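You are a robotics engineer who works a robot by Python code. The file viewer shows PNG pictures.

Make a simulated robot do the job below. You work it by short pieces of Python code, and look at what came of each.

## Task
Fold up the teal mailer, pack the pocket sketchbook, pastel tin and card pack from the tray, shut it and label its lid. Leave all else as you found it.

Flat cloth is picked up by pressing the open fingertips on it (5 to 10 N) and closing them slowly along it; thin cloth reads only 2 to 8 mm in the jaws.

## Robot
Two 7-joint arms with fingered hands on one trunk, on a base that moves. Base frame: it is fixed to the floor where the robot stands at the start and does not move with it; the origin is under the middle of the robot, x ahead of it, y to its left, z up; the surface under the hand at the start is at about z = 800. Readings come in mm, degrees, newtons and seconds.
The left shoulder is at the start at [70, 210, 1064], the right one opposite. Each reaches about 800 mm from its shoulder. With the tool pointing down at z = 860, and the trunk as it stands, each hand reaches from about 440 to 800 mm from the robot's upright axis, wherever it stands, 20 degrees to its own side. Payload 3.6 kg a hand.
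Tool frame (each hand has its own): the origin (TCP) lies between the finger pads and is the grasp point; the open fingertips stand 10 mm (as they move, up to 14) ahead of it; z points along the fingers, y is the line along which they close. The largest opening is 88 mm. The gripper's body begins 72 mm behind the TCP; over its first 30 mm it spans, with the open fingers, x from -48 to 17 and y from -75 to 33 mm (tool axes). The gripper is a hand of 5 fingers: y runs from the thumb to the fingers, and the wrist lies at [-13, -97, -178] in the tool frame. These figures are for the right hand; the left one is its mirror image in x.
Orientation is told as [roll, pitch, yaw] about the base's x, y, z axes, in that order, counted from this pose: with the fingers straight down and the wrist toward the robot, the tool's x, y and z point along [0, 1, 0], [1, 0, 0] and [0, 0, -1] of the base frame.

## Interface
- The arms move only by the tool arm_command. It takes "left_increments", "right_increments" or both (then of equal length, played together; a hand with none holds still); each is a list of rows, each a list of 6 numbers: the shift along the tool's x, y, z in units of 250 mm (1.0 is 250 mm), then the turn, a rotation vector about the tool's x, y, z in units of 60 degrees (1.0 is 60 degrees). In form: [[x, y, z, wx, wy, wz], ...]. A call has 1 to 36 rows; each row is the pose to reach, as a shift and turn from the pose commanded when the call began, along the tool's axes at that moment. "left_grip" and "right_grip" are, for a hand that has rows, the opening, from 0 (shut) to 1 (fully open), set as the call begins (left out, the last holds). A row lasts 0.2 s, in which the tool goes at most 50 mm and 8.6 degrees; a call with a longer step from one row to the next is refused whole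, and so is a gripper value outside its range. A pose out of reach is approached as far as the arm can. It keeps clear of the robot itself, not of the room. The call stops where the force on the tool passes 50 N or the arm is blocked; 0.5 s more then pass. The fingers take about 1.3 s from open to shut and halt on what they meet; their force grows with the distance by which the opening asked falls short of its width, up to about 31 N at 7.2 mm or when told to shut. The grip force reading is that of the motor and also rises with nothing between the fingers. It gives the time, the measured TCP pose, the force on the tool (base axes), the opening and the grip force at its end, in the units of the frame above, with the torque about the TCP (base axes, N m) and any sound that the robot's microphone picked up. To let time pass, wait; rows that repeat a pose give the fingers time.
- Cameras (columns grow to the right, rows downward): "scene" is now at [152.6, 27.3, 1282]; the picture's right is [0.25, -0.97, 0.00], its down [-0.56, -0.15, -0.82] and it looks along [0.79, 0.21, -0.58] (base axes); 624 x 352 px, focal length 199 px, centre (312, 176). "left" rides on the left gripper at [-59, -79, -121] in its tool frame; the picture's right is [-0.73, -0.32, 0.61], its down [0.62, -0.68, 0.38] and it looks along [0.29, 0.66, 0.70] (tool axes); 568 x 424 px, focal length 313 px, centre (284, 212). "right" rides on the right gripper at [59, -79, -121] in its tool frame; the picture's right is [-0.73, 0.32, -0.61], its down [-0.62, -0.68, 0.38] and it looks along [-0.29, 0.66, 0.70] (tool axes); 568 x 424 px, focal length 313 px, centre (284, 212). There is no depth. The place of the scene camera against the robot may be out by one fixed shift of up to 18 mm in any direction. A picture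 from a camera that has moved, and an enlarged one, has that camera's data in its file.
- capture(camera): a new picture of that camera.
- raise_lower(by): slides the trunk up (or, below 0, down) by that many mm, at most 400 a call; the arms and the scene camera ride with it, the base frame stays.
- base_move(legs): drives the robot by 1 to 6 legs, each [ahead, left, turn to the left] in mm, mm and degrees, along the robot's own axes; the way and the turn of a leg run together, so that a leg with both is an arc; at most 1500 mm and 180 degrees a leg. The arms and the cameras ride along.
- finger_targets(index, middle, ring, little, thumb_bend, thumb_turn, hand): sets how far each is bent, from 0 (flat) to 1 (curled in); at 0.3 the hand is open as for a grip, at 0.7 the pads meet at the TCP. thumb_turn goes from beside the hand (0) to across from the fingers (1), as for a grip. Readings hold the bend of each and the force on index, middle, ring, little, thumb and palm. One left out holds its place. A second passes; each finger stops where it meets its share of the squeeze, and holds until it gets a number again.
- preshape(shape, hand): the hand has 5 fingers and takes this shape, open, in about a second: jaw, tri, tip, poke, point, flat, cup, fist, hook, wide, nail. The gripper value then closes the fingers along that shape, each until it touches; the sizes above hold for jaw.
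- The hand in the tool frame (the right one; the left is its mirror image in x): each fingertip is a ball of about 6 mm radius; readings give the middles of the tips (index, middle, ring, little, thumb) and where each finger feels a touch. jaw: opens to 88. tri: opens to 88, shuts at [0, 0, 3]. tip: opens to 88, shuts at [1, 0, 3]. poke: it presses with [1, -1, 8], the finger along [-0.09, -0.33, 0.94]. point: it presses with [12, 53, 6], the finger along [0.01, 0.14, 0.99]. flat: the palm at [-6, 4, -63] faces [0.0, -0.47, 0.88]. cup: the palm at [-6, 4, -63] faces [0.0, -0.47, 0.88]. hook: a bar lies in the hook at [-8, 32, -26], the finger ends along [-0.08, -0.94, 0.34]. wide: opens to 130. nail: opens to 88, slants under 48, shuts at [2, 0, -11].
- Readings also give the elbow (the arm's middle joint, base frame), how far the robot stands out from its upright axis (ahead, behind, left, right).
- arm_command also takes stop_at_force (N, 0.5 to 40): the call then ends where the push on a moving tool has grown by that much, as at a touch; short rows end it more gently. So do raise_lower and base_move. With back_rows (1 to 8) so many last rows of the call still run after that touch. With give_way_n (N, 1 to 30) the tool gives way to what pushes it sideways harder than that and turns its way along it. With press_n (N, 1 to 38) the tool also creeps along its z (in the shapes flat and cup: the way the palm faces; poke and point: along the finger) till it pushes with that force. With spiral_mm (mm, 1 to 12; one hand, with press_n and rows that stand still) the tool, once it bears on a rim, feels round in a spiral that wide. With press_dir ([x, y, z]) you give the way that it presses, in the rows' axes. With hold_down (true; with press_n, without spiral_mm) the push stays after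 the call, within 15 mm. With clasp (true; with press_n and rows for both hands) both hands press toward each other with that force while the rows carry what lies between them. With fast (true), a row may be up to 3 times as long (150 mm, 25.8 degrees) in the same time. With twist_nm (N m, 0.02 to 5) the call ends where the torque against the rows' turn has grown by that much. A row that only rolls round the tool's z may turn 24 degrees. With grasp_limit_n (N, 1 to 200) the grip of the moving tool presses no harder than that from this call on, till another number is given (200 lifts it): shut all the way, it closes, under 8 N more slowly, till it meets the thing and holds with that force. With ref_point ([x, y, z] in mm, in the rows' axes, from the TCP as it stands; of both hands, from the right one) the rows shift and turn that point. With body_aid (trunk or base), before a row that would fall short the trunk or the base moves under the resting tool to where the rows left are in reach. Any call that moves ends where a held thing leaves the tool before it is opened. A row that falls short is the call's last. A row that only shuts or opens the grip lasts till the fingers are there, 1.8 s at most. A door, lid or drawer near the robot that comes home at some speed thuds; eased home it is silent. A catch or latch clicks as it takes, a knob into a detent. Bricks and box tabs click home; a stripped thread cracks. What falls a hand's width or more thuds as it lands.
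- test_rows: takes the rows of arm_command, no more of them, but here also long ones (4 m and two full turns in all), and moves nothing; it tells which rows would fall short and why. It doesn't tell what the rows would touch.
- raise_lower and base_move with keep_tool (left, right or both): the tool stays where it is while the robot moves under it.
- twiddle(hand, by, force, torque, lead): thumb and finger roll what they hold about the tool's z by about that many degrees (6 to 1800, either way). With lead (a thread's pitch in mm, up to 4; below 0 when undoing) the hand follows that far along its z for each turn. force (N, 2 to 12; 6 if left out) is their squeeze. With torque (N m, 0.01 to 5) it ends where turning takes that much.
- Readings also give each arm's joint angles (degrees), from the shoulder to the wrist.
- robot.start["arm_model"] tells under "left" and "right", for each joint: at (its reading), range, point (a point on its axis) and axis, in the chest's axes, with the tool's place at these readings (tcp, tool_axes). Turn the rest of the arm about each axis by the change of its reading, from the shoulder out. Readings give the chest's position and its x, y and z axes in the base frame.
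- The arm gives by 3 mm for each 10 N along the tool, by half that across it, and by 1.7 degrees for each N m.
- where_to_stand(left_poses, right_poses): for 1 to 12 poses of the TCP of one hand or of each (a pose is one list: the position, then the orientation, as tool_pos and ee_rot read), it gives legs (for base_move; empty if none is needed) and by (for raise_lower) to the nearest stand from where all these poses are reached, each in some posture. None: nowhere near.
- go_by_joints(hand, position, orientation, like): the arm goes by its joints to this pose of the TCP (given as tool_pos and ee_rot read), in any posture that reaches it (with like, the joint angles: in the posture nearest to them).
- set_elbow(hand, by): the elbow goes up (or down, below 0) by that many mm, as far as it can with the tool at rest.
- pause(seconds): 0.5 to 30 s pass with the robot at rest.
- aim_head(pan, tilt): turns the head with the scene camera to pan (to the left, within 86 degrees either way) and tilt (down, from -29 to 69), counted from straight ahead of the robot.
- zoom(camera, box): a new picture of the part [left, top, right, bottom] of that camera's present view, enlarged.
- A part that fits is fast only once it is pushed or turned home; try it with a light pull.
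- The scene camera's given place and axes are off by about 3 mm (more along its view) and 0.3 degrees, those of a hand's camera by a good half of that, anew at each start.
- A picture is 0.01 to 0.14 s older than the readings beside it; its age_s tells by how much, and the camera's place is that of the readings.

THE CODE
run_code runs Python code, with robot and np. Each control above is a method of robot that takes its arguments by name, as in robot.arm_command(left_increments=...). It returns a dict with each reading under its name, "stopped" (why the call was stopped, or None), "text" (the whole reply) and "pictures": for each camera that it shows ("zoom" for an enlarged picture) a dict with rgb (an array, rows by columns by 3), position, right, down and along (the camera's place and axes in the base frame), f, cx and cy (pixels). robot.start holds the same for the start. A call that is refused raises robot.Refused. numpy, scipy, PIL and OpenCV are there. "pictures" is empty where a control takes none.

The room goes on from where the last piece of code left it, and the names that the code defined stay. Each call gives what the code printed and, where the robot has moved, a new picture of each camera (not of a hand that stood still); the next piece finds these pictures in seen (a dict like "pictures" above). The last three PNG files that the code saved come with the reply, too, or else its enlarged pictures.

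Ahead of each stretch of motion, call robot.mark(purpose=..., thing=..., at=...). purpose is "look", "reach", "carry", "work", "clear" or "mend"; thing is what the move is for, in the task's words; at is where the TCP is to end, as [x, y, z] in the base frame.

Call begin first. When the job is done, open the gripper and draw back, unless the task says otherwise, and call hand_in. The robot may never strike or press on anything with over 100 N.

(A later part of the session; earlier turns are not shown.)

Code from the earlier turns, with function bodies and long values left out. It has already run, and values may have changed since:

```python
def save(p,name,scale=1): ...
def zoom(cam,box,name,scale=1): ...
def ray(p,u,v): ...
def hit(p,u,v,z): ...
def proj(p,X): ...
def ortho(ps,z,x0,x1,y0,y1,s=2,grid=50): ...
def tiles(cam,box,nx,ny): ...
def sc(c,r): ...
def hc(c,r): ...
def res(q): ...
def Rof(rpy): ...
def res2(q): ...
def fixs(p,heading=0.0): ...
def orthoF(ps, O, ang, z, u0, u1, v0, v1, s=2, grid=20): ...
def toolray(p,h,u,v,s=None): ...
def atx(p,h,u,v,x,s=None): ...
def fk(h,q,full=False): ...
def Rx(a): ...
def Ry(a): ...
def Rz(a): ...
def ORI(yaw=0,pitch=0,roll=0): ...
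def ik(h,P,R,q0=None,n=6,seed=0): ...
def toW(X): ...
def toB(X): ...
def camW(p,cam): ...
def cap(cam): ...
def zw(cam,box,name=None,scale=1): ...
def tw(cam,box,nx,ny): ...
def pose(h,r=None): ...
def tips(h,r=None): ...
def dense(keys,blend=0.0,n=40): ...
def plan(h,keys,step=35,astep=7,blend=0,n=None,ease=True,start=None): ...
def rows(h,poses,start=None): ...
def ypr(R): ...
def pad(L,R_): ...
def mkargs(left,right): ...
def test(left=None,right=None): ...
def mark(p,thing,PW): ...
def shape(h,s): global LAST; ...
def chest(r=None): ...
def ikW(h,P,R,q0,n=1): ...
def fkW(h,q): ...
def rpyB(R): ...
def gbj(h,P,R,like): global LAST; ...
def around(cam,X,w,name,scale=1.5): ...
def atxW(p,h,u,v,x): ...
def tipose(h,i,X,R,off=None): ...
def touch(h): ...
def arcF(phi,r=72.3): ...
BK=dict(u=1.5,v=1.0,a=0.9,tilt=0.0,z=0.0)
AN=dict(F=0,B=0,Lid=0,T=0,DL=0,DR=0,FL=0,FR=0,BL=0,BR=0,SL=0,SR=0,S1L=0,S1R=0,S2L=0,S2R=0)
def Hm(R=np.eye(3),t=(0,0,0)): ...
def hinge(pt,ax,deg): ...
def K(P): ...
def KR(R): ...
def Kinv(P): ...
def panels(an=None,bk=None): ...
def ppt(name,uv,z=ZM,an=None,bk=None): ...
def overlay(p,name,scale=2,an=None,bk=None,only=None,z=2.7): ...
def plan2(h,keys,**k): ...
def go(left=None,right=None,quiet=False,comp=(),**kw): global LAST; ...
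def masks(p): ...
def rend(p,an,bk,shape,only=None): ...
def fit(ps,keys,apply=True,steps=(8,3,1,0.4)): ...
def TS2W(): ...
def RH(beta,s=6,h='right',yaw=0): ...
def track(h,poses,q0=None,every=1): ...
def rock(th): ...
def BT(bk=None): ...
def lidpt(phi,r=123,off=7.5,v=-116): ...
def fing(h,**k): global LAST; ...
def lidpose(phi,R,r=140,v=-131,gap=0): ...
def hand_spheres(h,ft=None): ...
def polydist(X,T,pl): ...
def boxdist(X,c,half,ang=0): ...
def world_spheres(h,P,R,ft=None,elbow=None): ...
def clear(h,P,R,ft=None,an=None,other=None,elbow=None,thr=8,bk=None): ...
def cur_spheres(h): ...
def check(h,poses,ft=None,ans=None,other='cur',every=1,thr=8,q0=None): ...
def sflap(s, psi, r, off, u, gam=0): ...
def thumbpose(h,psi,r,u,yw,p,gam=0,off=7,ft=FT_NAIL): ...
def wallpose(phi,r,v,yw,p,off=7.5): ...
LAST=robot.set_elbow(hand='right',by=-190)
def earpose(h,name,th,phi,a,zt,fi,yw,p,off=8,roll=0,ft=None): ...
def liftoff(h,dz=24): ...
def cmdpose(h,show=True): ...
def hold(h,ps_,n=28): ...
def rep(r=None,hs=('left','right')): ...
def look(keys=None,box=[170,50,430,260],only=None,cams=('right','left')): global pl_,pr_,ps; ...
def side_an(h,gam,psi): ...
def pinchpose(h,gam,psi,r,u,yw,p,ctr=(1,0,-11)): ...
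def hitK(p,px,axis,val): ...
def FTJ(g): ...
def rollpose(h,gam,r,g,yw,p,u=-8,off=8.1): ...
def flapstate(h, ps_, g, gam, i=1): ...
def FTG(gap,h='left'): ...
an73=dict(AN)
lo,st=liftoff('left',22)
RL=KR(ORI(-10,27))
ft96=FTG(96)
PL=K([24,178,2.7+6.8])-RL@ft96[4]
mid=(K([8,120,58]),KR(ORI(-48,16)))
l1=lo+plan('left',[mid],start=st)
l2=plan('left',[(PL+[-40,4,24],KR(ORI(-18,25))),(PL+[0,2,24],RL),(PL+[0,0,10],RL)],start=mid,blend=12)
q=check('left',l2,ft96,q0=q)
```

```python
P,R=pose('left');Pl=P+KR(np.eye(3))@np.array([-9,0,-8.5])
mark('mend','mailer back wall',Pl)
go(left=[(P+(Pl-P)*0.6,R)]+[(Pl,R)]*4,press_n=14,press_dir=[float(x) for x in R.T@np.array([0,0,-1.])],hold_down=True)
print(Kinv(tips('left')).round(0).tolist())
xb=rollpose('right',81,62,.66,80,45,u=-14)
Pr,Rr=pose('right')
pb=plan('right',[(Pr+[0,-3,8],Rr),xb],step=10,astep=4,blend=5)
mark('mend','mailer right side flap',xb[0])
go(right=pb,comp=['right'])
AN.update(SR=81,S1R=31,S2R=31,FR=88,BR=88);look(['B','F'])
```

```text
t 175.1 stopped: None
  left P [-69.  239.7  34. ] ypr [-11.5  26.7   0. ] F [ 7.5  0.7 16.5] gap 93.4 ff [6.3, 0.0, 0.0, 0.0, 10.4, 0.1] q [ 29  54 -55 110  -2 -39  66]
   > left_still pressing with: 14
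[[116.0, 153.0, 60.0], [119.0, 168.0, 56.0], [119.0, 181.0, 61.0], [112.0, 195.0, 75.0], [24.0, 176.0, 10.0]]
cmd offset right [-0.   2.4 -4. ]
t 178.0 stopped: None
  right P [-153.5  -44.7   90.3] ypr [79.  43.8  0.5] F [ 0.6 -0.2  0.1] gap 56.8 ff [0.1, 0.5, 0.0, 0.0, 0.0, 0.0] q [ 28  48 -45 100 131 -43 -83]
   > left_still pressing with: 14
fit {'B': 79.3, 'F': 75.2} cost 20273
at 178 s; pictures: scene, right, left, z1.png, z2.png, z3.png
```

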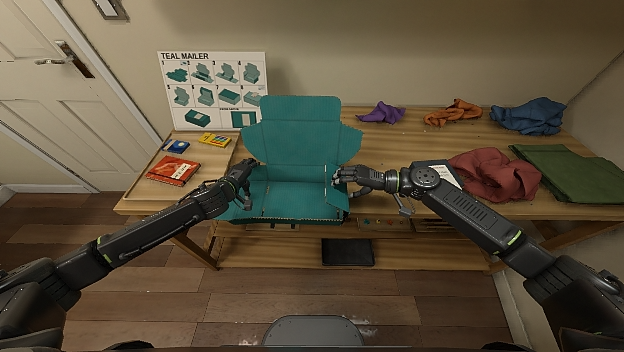

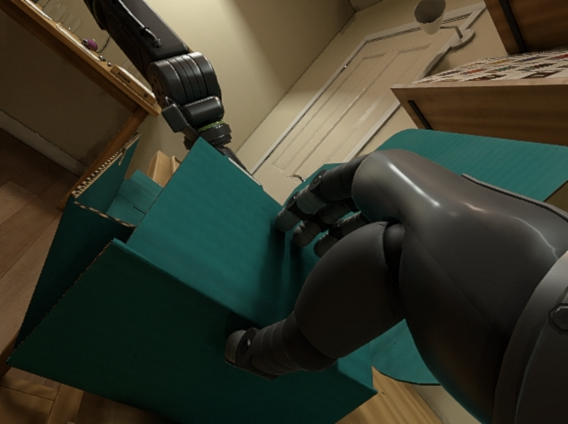

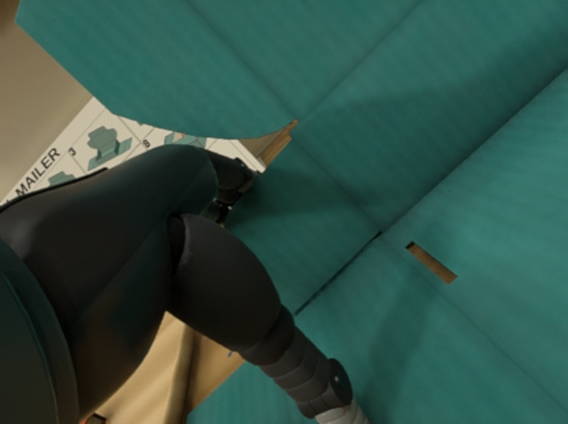

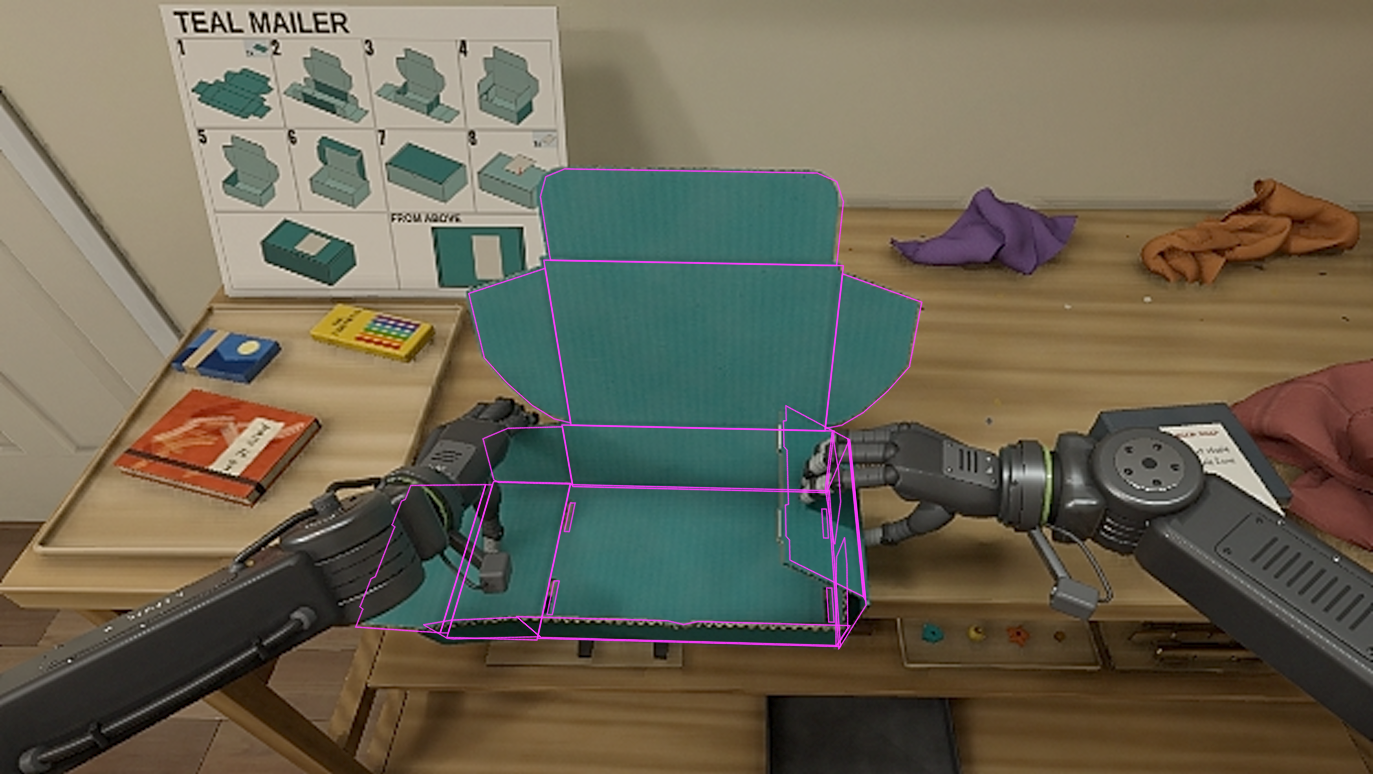

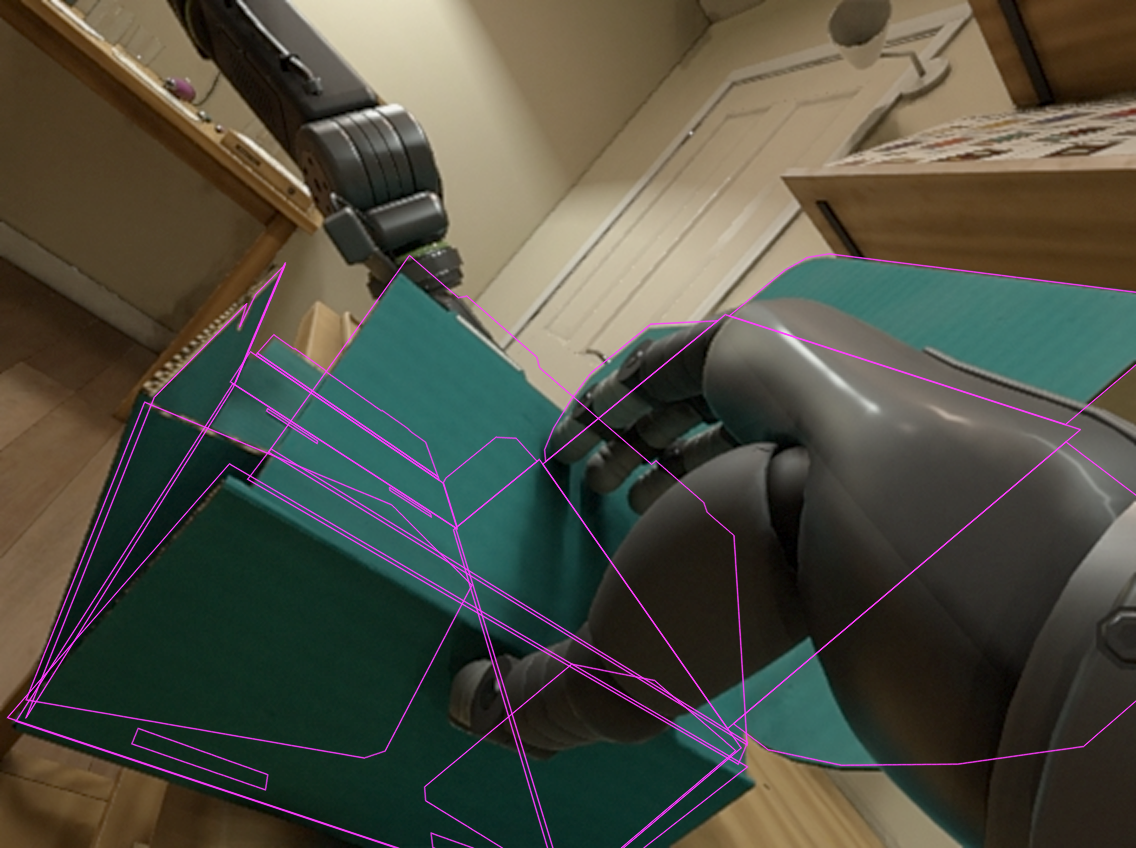

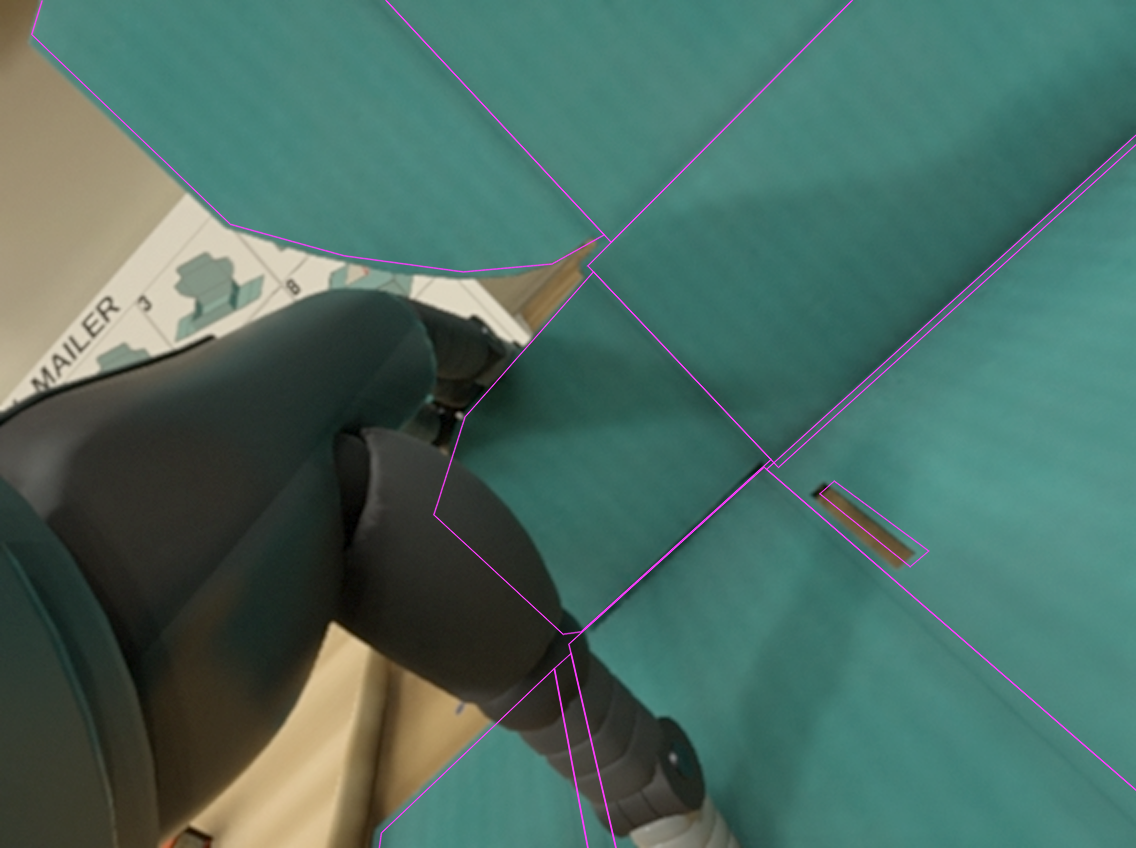

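```python
print(LAST['left_bend'],LAST['left_touch'],LAST['left_finger forces'])
mark('mend','mailer back wall',pose('left')[0])
fing('left',index=0.39,middle=0.36,ring=0.34)
rep();look(['B','F','u','v','a'])
```

```text
[0.26, 0.28, 0.27, 0.29, 0.06, 0.95] [[-7.1, 44.2, -23.0], None, None, None, [-3.7, -75.1, -9.6]] [6.4, 0.0, 0.0, 0.0, 6.5, 0.0]
[[-6.4, 51.7, -0.1], [8.4, 42.1, 3.0], [23.1, 45.9, -0.2], [35.5, 48.9, -17.7], [1.6, -58.9, -3.7]] [0.31, 0.36, 0.34, 0.29, 0.0, 0.98]
t 179.4 stopped: None
  left P [-75. 240.  31.] ypr [-11.6  24.4  -0.1] F [-7.4  0.9 22.8] gap 95.0 ff [0.1, 0.0, 0.1, 0.0, 22.5, 0.0] q [ 30  55 -57 111   2 -40  64]
  right P [-154.8  -44.2   90.8] ypr [79.1 43.9  0.3] F [-0.  -0.6 -1.1] gap 57.1 ff [0.2, 0.2, 0.0, 0.0, 0.2, 0.0] q [ 28  48 -45  99 131 -43 -83]
fit {'B': 87.8, 'F': 73.1, 'u': -138.6, 'v': 75.5, 'a': -1.2} cost 18853
at 179 s; pictures: scene, left, z1.png, z2.png, z3.png
```

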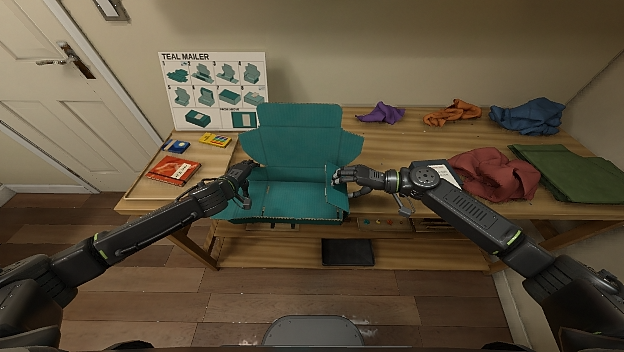

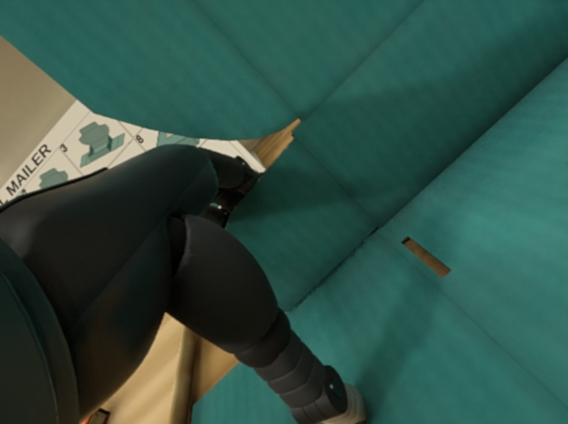

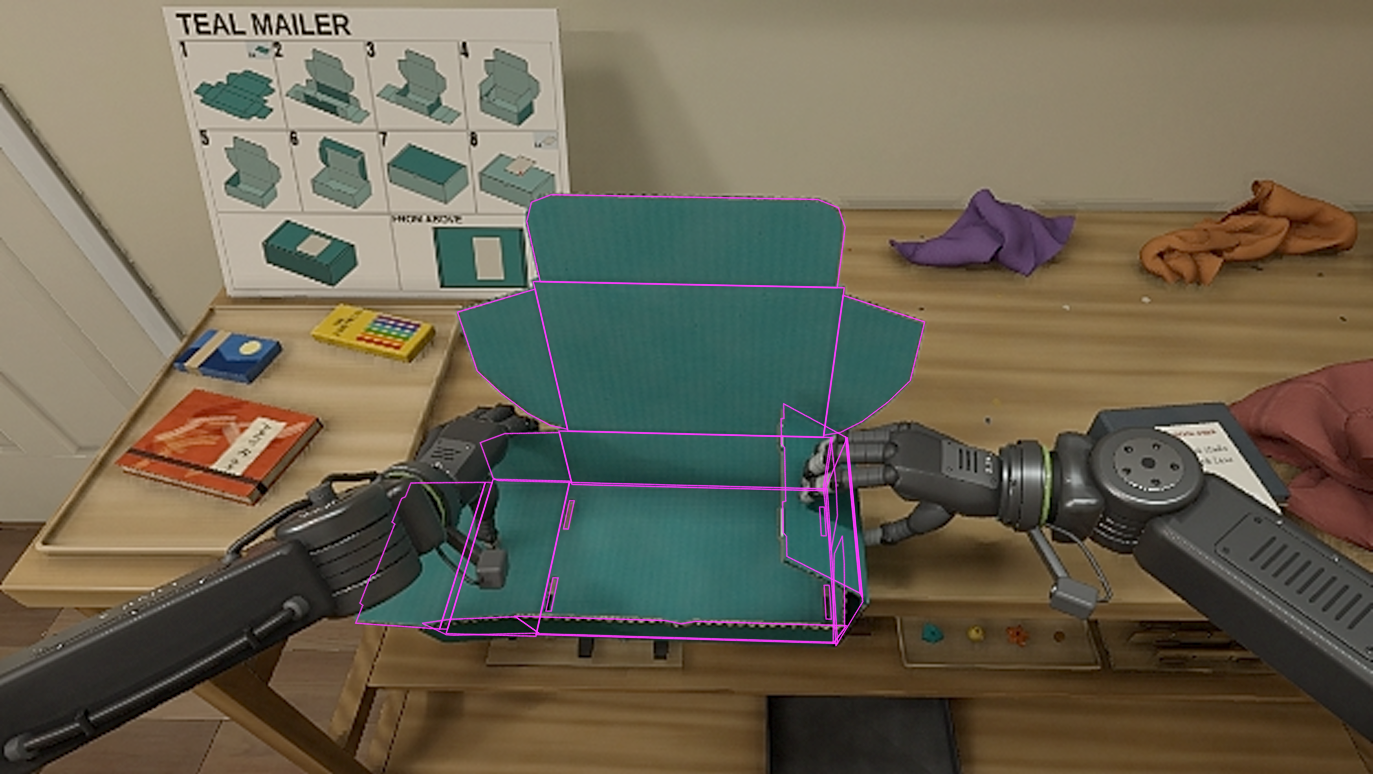

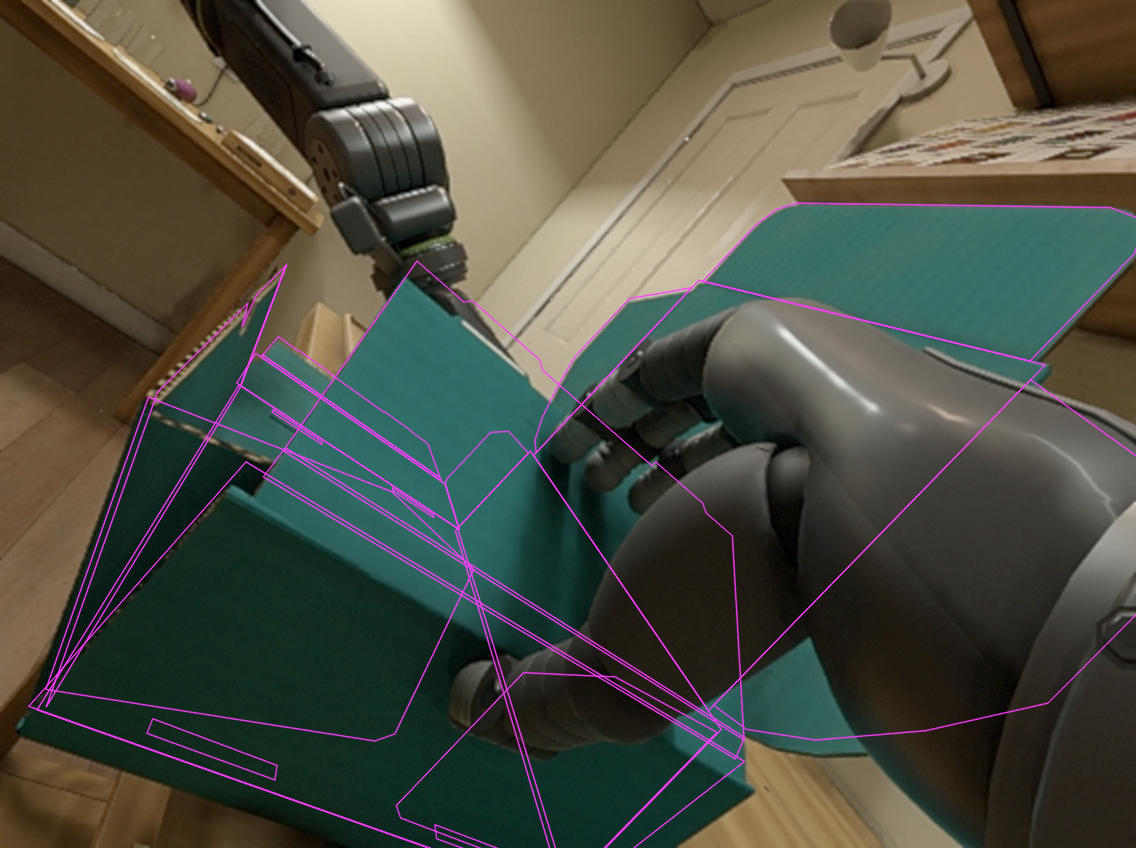

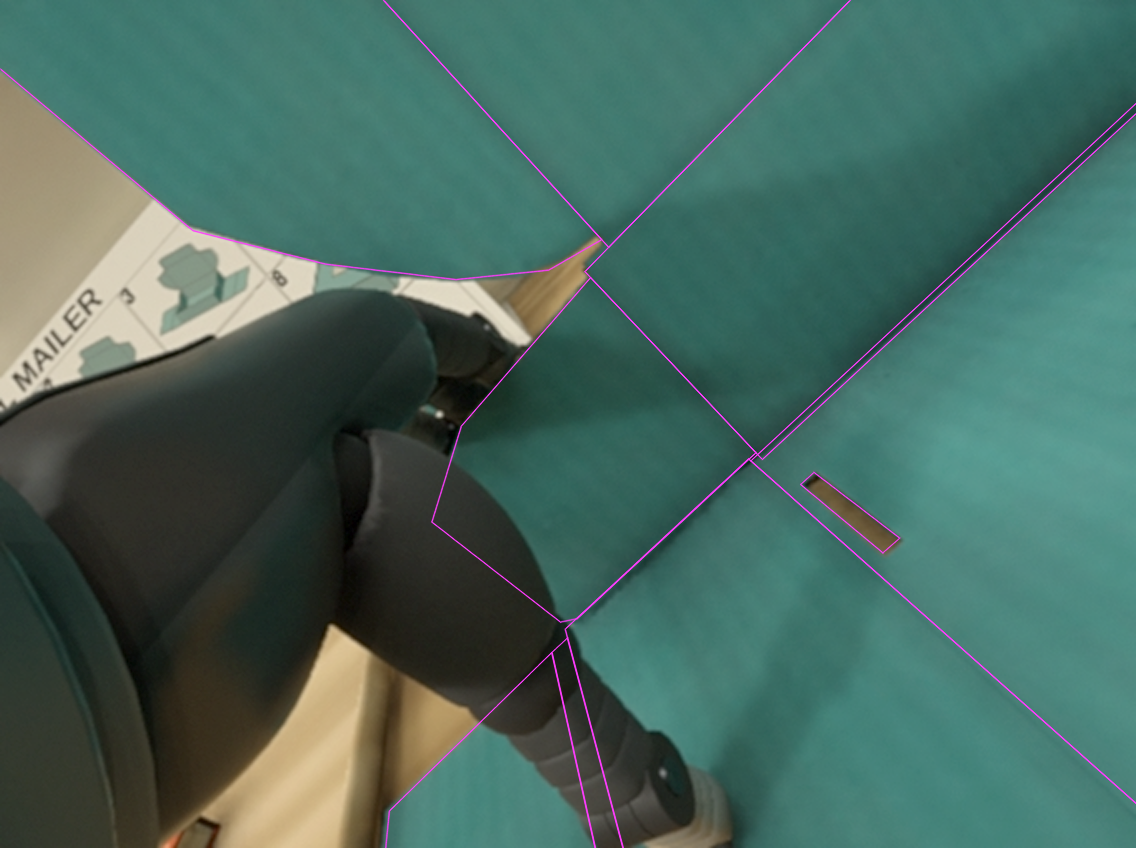

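```python
BK.update(u=-140,v=73.5,a=-1.2);AN.update(B=87,F=75)
keys=[rollpose('right',gam,r,.66,yw,p,u=-20) for gam,r,yw,p in [(87,63,80,44),(87,55,81,35),(86,47,82,27),(85,41,82,22)]]
for k in keys: print(flapstate('right',k,.66,87)[:4])
p1=plan('right',keys,blend=4,step=5,astep=3)
print(len(p1));t=test(right=p1)
mark('work','mailer right side flap',keys[-1][0])
go(right=p1,stop_at_force=4.5)
print(Kinv(tips('right')).round(0).tolist(),LAST['right_touch'])
fs=flapstate('right',pose('right'),.66,87);print(fs[:4]);AN.update({k:fs[4][k] for k in ('SR','S1R','S2R')});look(['F'])
```

```text
(array([ -2., -85., 112.]), np.float64(62.5), np.float64(149.5), 49)
(array([ -2., -77.,  95.]), np.float64(83.0), np.float64(170.0), 47)
(array([ -2., -73.,  79.]), np.float64(102.5), np.float64(189.5), 48)
(array([ -2., -70.,  67.]), np.float64(114.5), np.float64(201.5), 51)
10
TEST every row is in reach
right fingertips at the last pose, as now bent (base frame): [[477.0, 229.0, 870.0], [490.0, 223.0, 870.0], [502.0, 218.0, 873.0], [513.0, 209.0, 883.0], [455.0, 167.0, 844.0]]
t 181.6 stopped: stopped in row 8 (right hand): the force on the tool changed by as much as was asked; the commanded pose now lies on the row's line, as far along as the tool got
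  right P [-155.9  -32.3   76.4] ypr [80.4 31.1 -0.2] F [0.4 0.1 1.1] gap 55.8 ff [0.0, 1.2, 0.0, 0.0, 0.1, 0.1] q [ 40  50 -59 103 117 -39 -66]
   > stopped in row 8 (right hand): the force on the tool changed by as much as was asked; the commanded pose now lies on the row's line, as far along as the tool got
[[-14.0, -74.0, 92.0], [-0.0, -78.0, 91.0], [13.0, -79.0, 95.0], [26.0, -86.0, 104.0], [-19.0, -135.0, 56.0]] [None, [-4.9, 32.9, 10.5], None, None, None]
(array([  0., -75.,  90.]), np.float64(90.0), np.float64(177.0), 48)
fit {'F': 81.6} cost 23368
at 183 s; pictures: scene, right, left, z1.png, z2.png, z3.png
```

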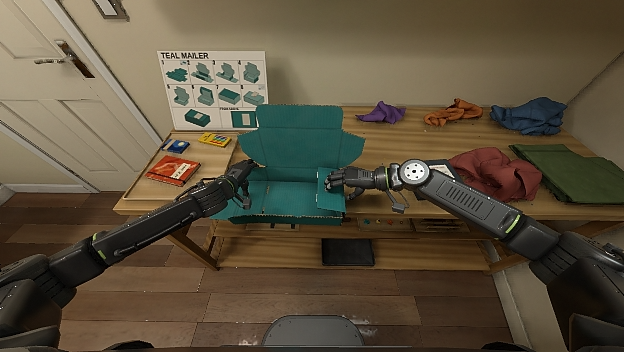

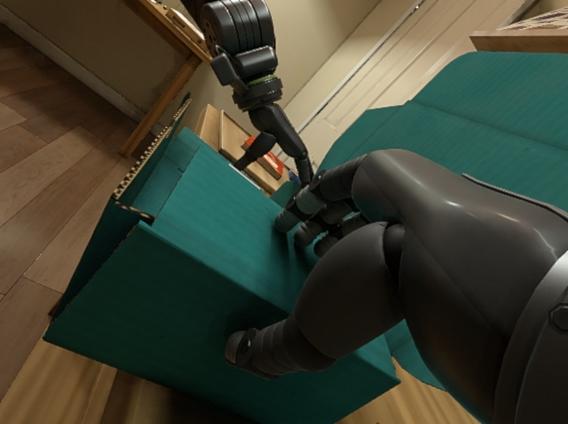

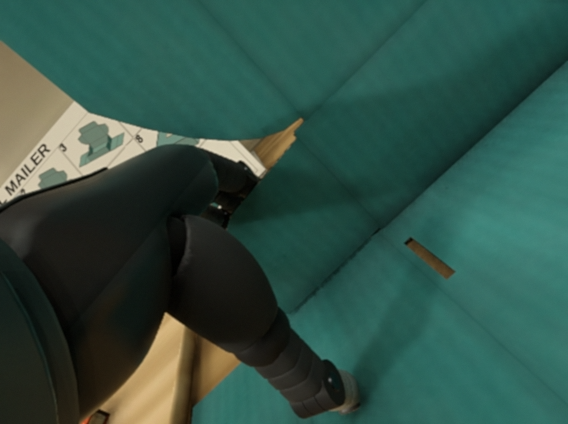

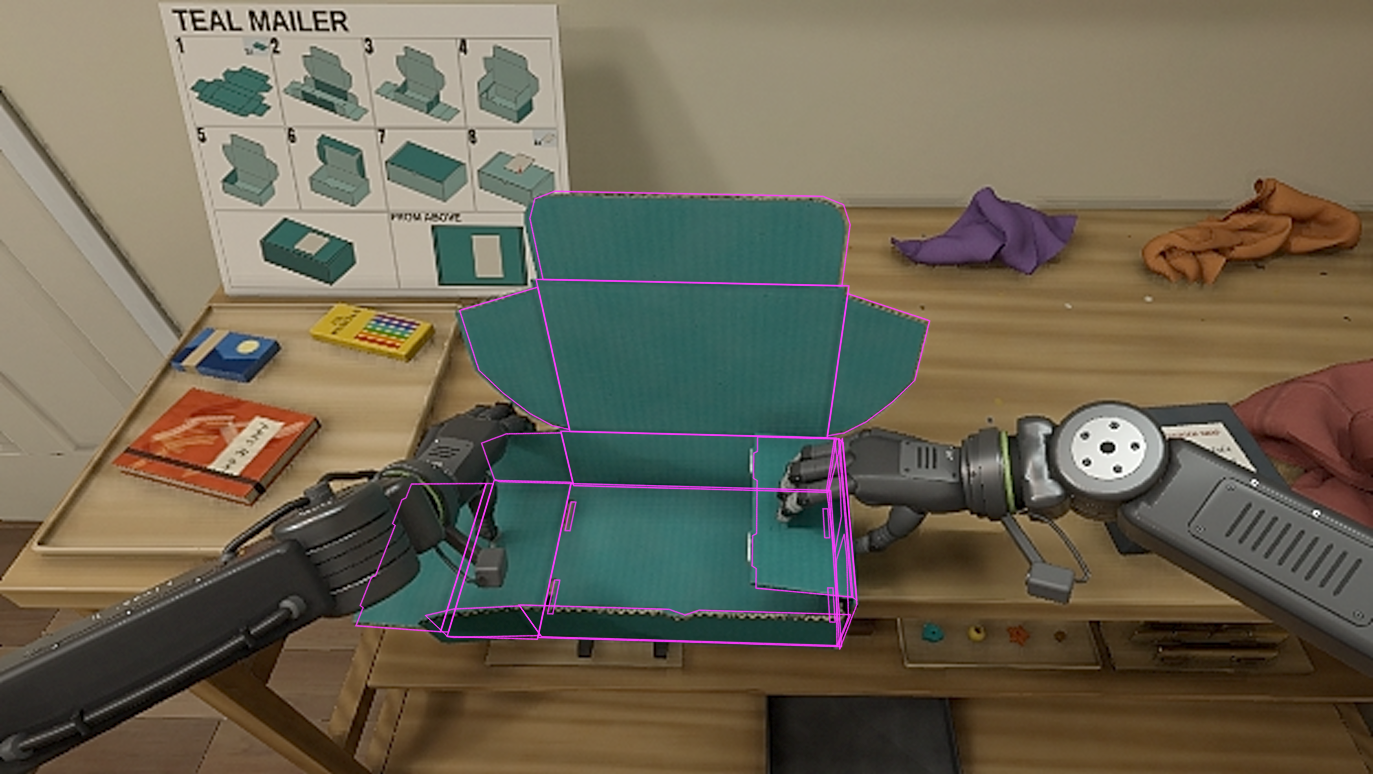

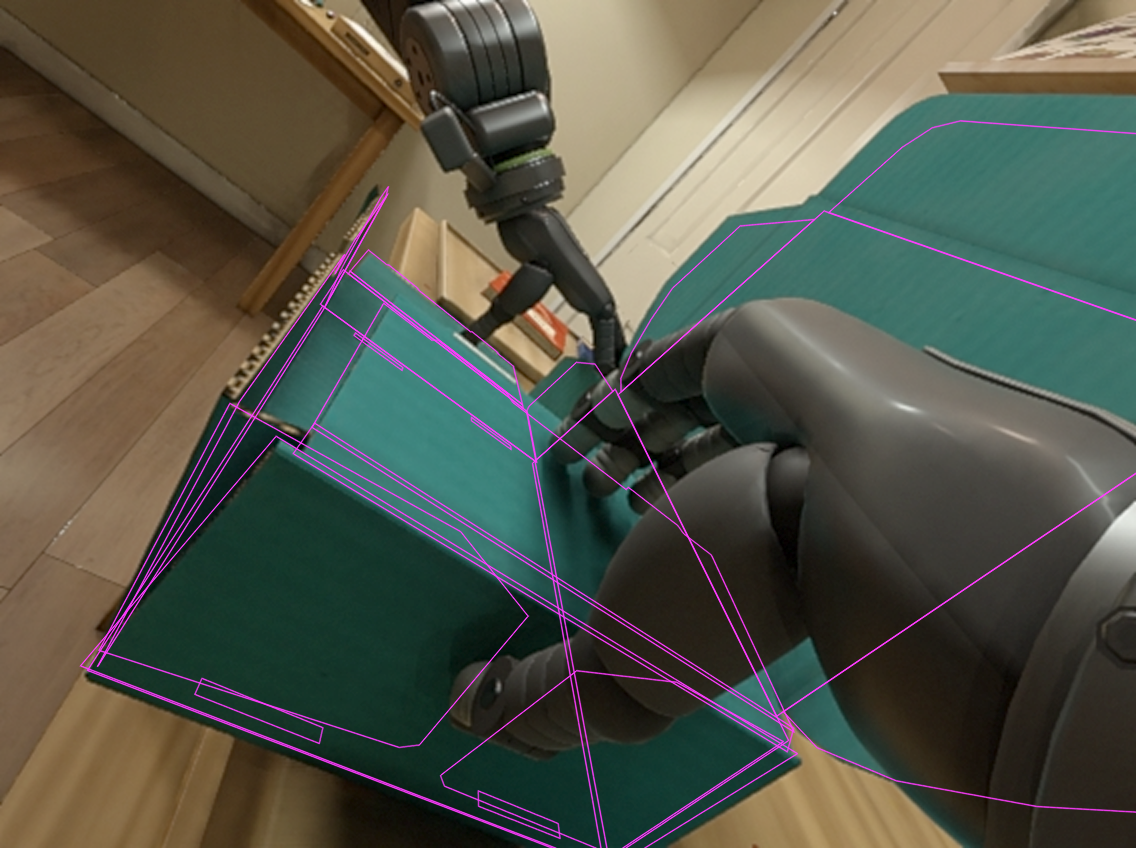

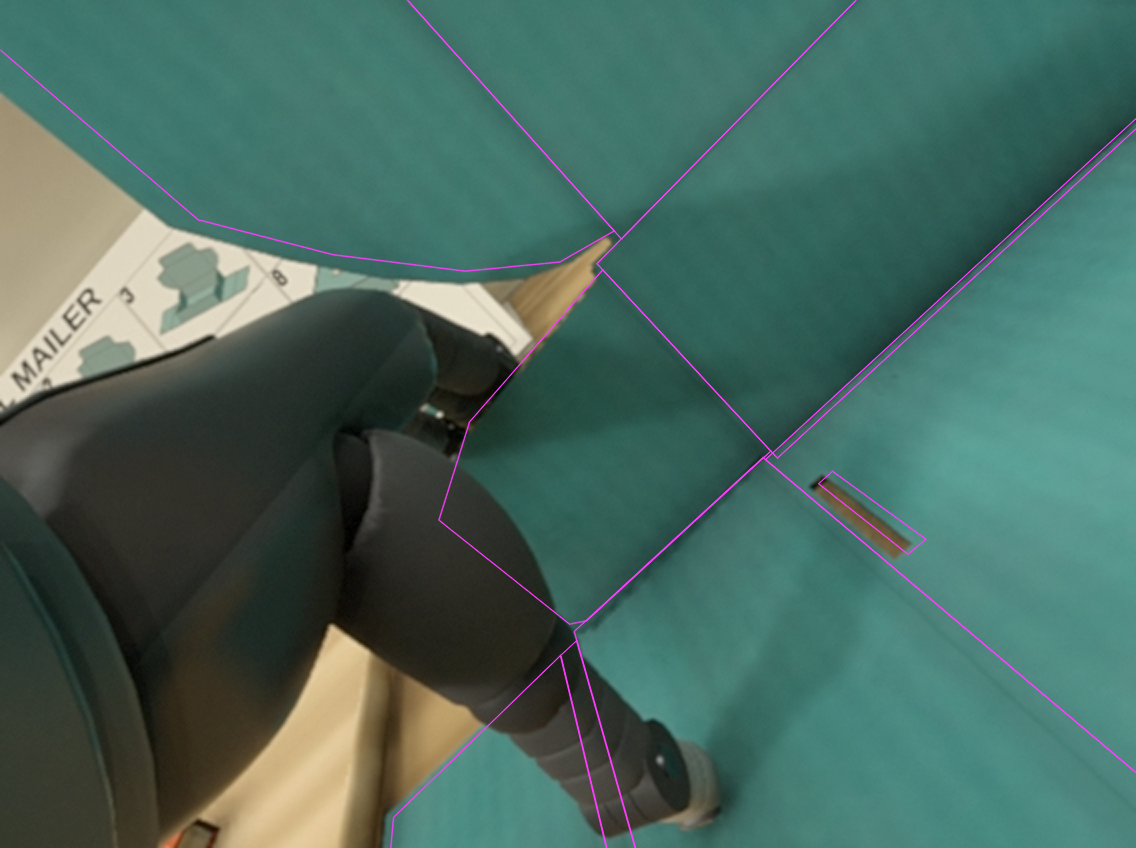

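```python
AN.update(B=89)
keys=[rollpose('right',gam,r,.64,yw,p,u=-20) for gam,r,yw,p in [(86,46,82,26),(85,40,82,21),(85,35,82,16)]]
for k in keys: print(flapstate('right',k,.64,87)[:4])
p1=plan('right',keys,blend=3,step=5,astep=3)
print(len(p1));t=test(right=p1)
go(right=p1,stop_at_force=12)
print(Kinv(tips('right')).round(0).tolist(),LAST['right_touch']);rep(hs=['left'])
fs=flapstate('right',pose('right'),.64,87);print(fs[:4]);AN.update({k:fs[4][k] for k in ('SR','S1R','S2R')});look(['F','B'])
```

```text
(array([ -2., -73.,  76.]), np.float64(106.0), np.float64(193.0), 47)
(array([ -2., -71.,  64.]), np.float64(117.5), np.float64(204.5), 51)
(array([ -2., -69.,  53.]), np.float64(126.0), np.float64(213.0), 57)
7
TEST every row is in reach
right fingertips at the last pose, as now bent (base frame): [[476.0, 233.0, 855.0], [489.0, 227.0, 855.0], [501.0, 222.0, 858.0], [513.0, 215.0, 869.0], [453.0, 168.0, 837.0]]
t 185.3 stopped: None
  right P [-158.1  -27.5   49.9] ypr [80.6 16.5  0. ] F [0.2 0.1 5. ] gap 56.3 ff [0.1, 4.4, 0.1, 0.0, 0.0, 0.0] q [ 50  48 -70 104  97 -41 -45]
[[-16.0, -67.0, 57.0], [-2.0, -70.0, 57.0], [11.0, -71.0, 60.0], [25.0, -75.0, 70.0], [-21.0, -135.0, 38.0]] [None, [-11.8, 34.4, 8.4], None, None, None]
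t 185.3 stopped: None
  left P [-73.4 239.6  30.5] ypr [-11.5  24.6  -0.2] F [1.3 0.2 4.3] gap 77.5 ff [2.5, 0.1, 0.0, 0.0, 2.0, 0.2] q [ 30  55 -56 111   2 -40  64]
(array([ -2., -68.,  54.]), np.float64(125.5), np.float64(212.5), 57)
fit {'F': 89.8, 'B': 91.0} cost 29732
at 185 s; pictures: scene, right, left, z1.png, z2.png, z3.png
```

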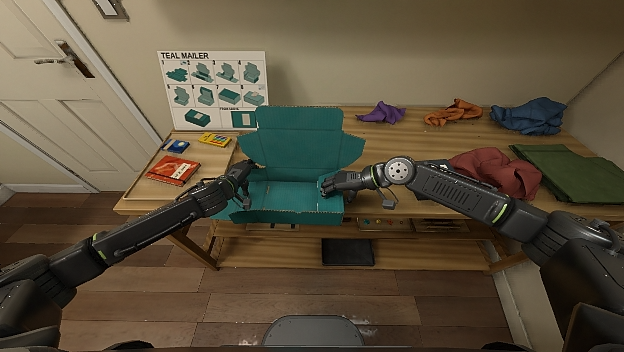

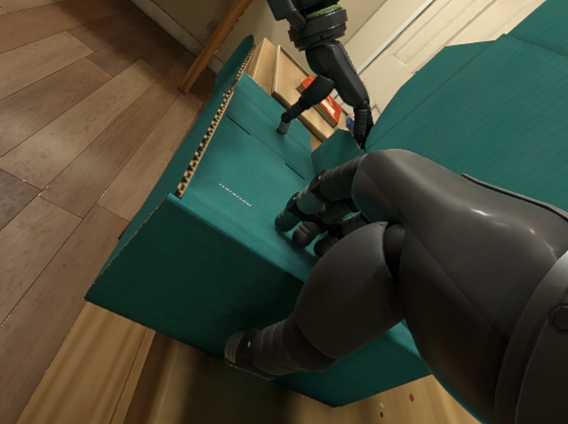

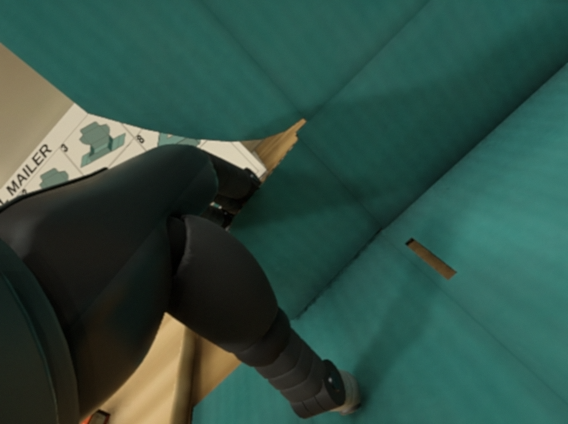

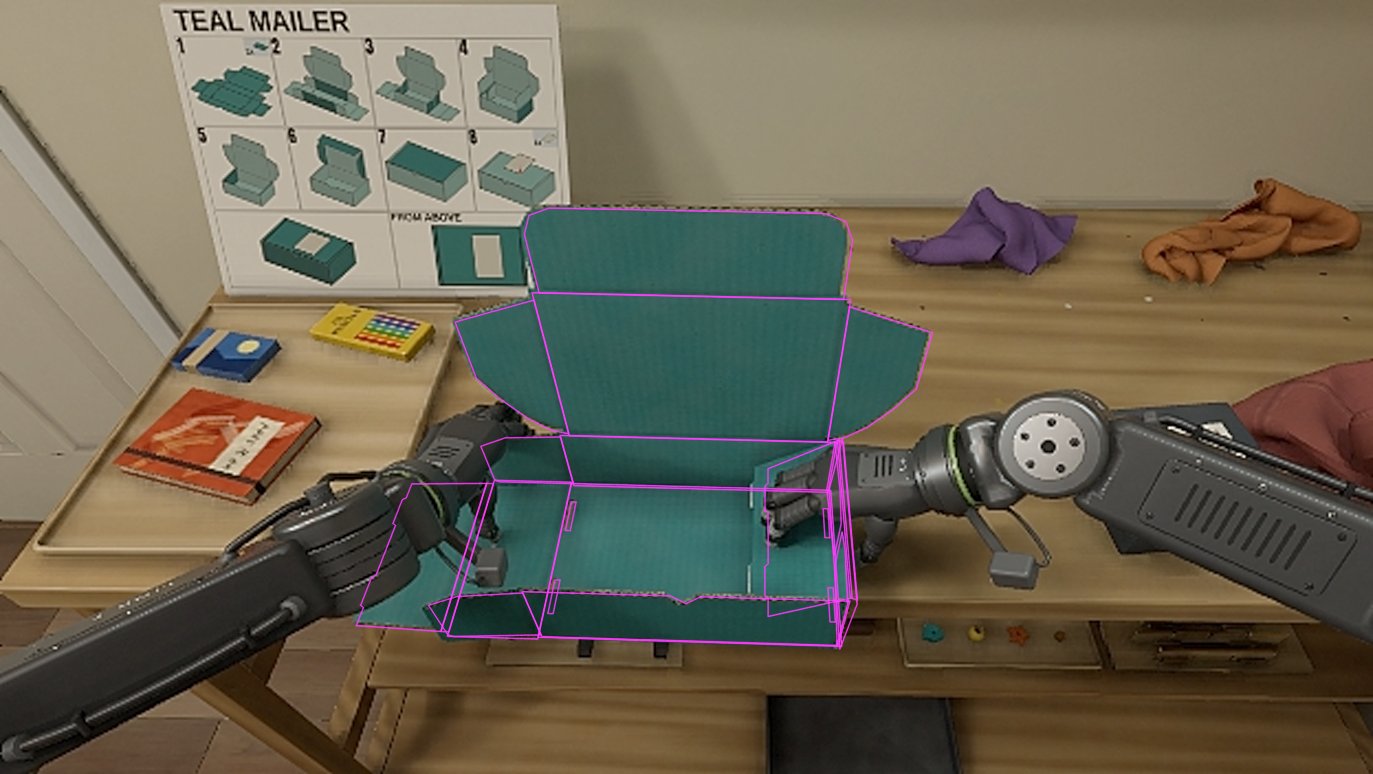

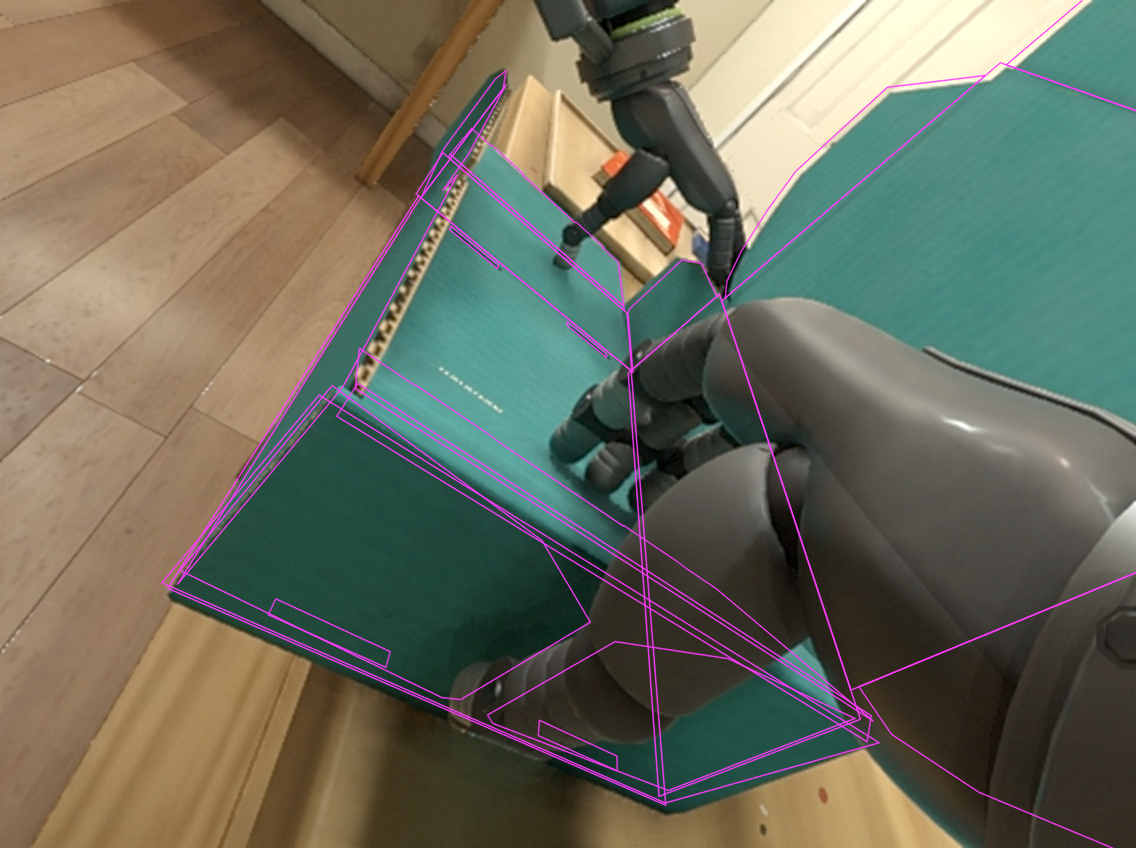

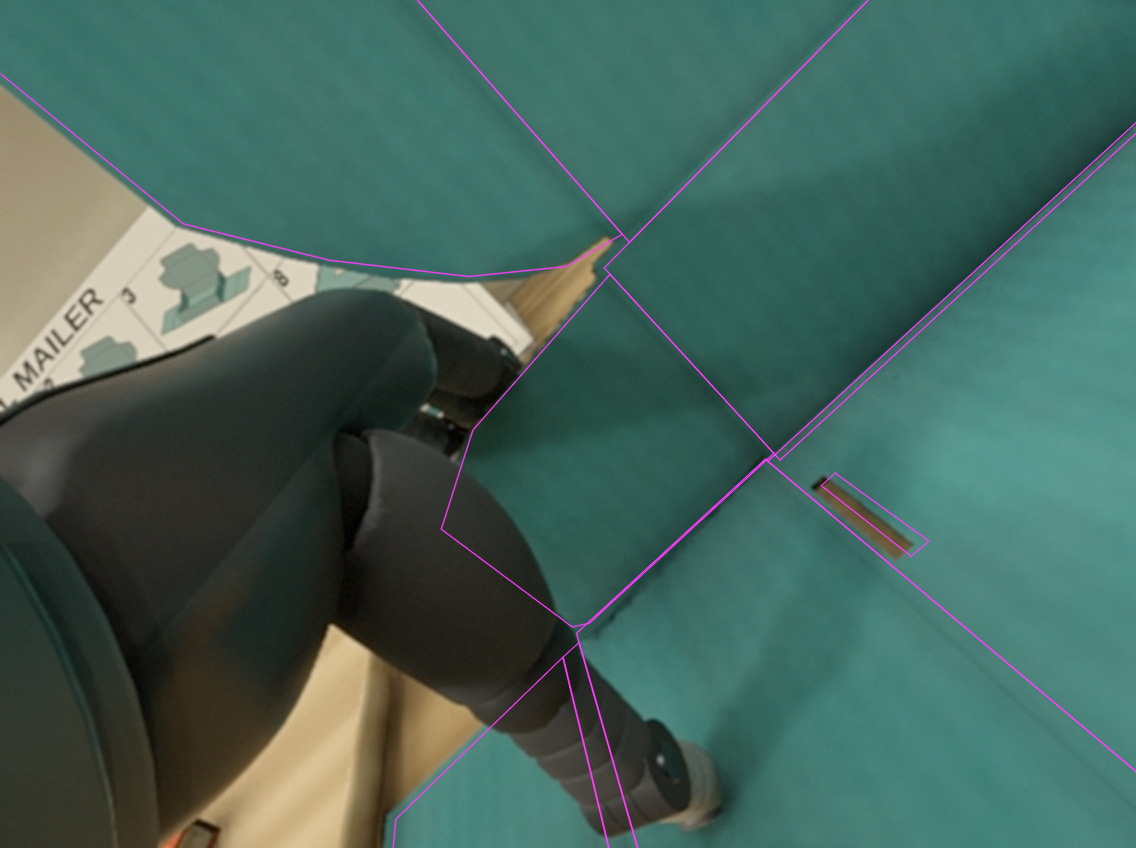

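```python
AN.update(F=90,B=90)
k1=rollpose('right',88,34,.3,85,6,u=-16);print(flapstate('right',k1,.3,89)[:4])
p1=plan('right',[k1],n=3,ease=False)
mark('work','mailer right side flap',k1[0])
go(right=p1+[k1],right_grip=0.3)
print(Kinv(tips('right')).round(0).tolist())
fs=flapstate('right',pose('right'),.3,89);print(fs[:4]);AN.update({k:fs[4][k] for k in ('SR','S1R','S2R')});look()
```

```text
(array([ -4., -94.,  38.]), np.float64(159.0), np.float64(248.0), 44)
t 186.7 stopped: stopped in row 4 (right hand): the held thing left the tool; the commanded pose is now the measured one
  right P [-156.9  -36.6   42.1] ypr [83.8  7.2  0.3] F [0.2 0.1 0.9] gap 38.3 ff [1.8, 0.5, 0.1, 0.0, 2.2, 0.0] q [ 55  46 -73 103  92 -50 -40]
   > stopped in row 4 (right hand): the held thing left the tool; the commanded pose is now the measured one
[[-17.0, -83.0, 42.0], [-4.0, -84.0, 43.0], [12.0, -84.0, 46.0], [23.0, -90.0, 55.0], [-16.0, -131.0, 37.0]]
(array([ -4., -91.,  38.]), np.float64(155.5), np.float64(244.5), 45)
at 188 s; pictures: scene, right, z1.png, z2.png, z3.png
```

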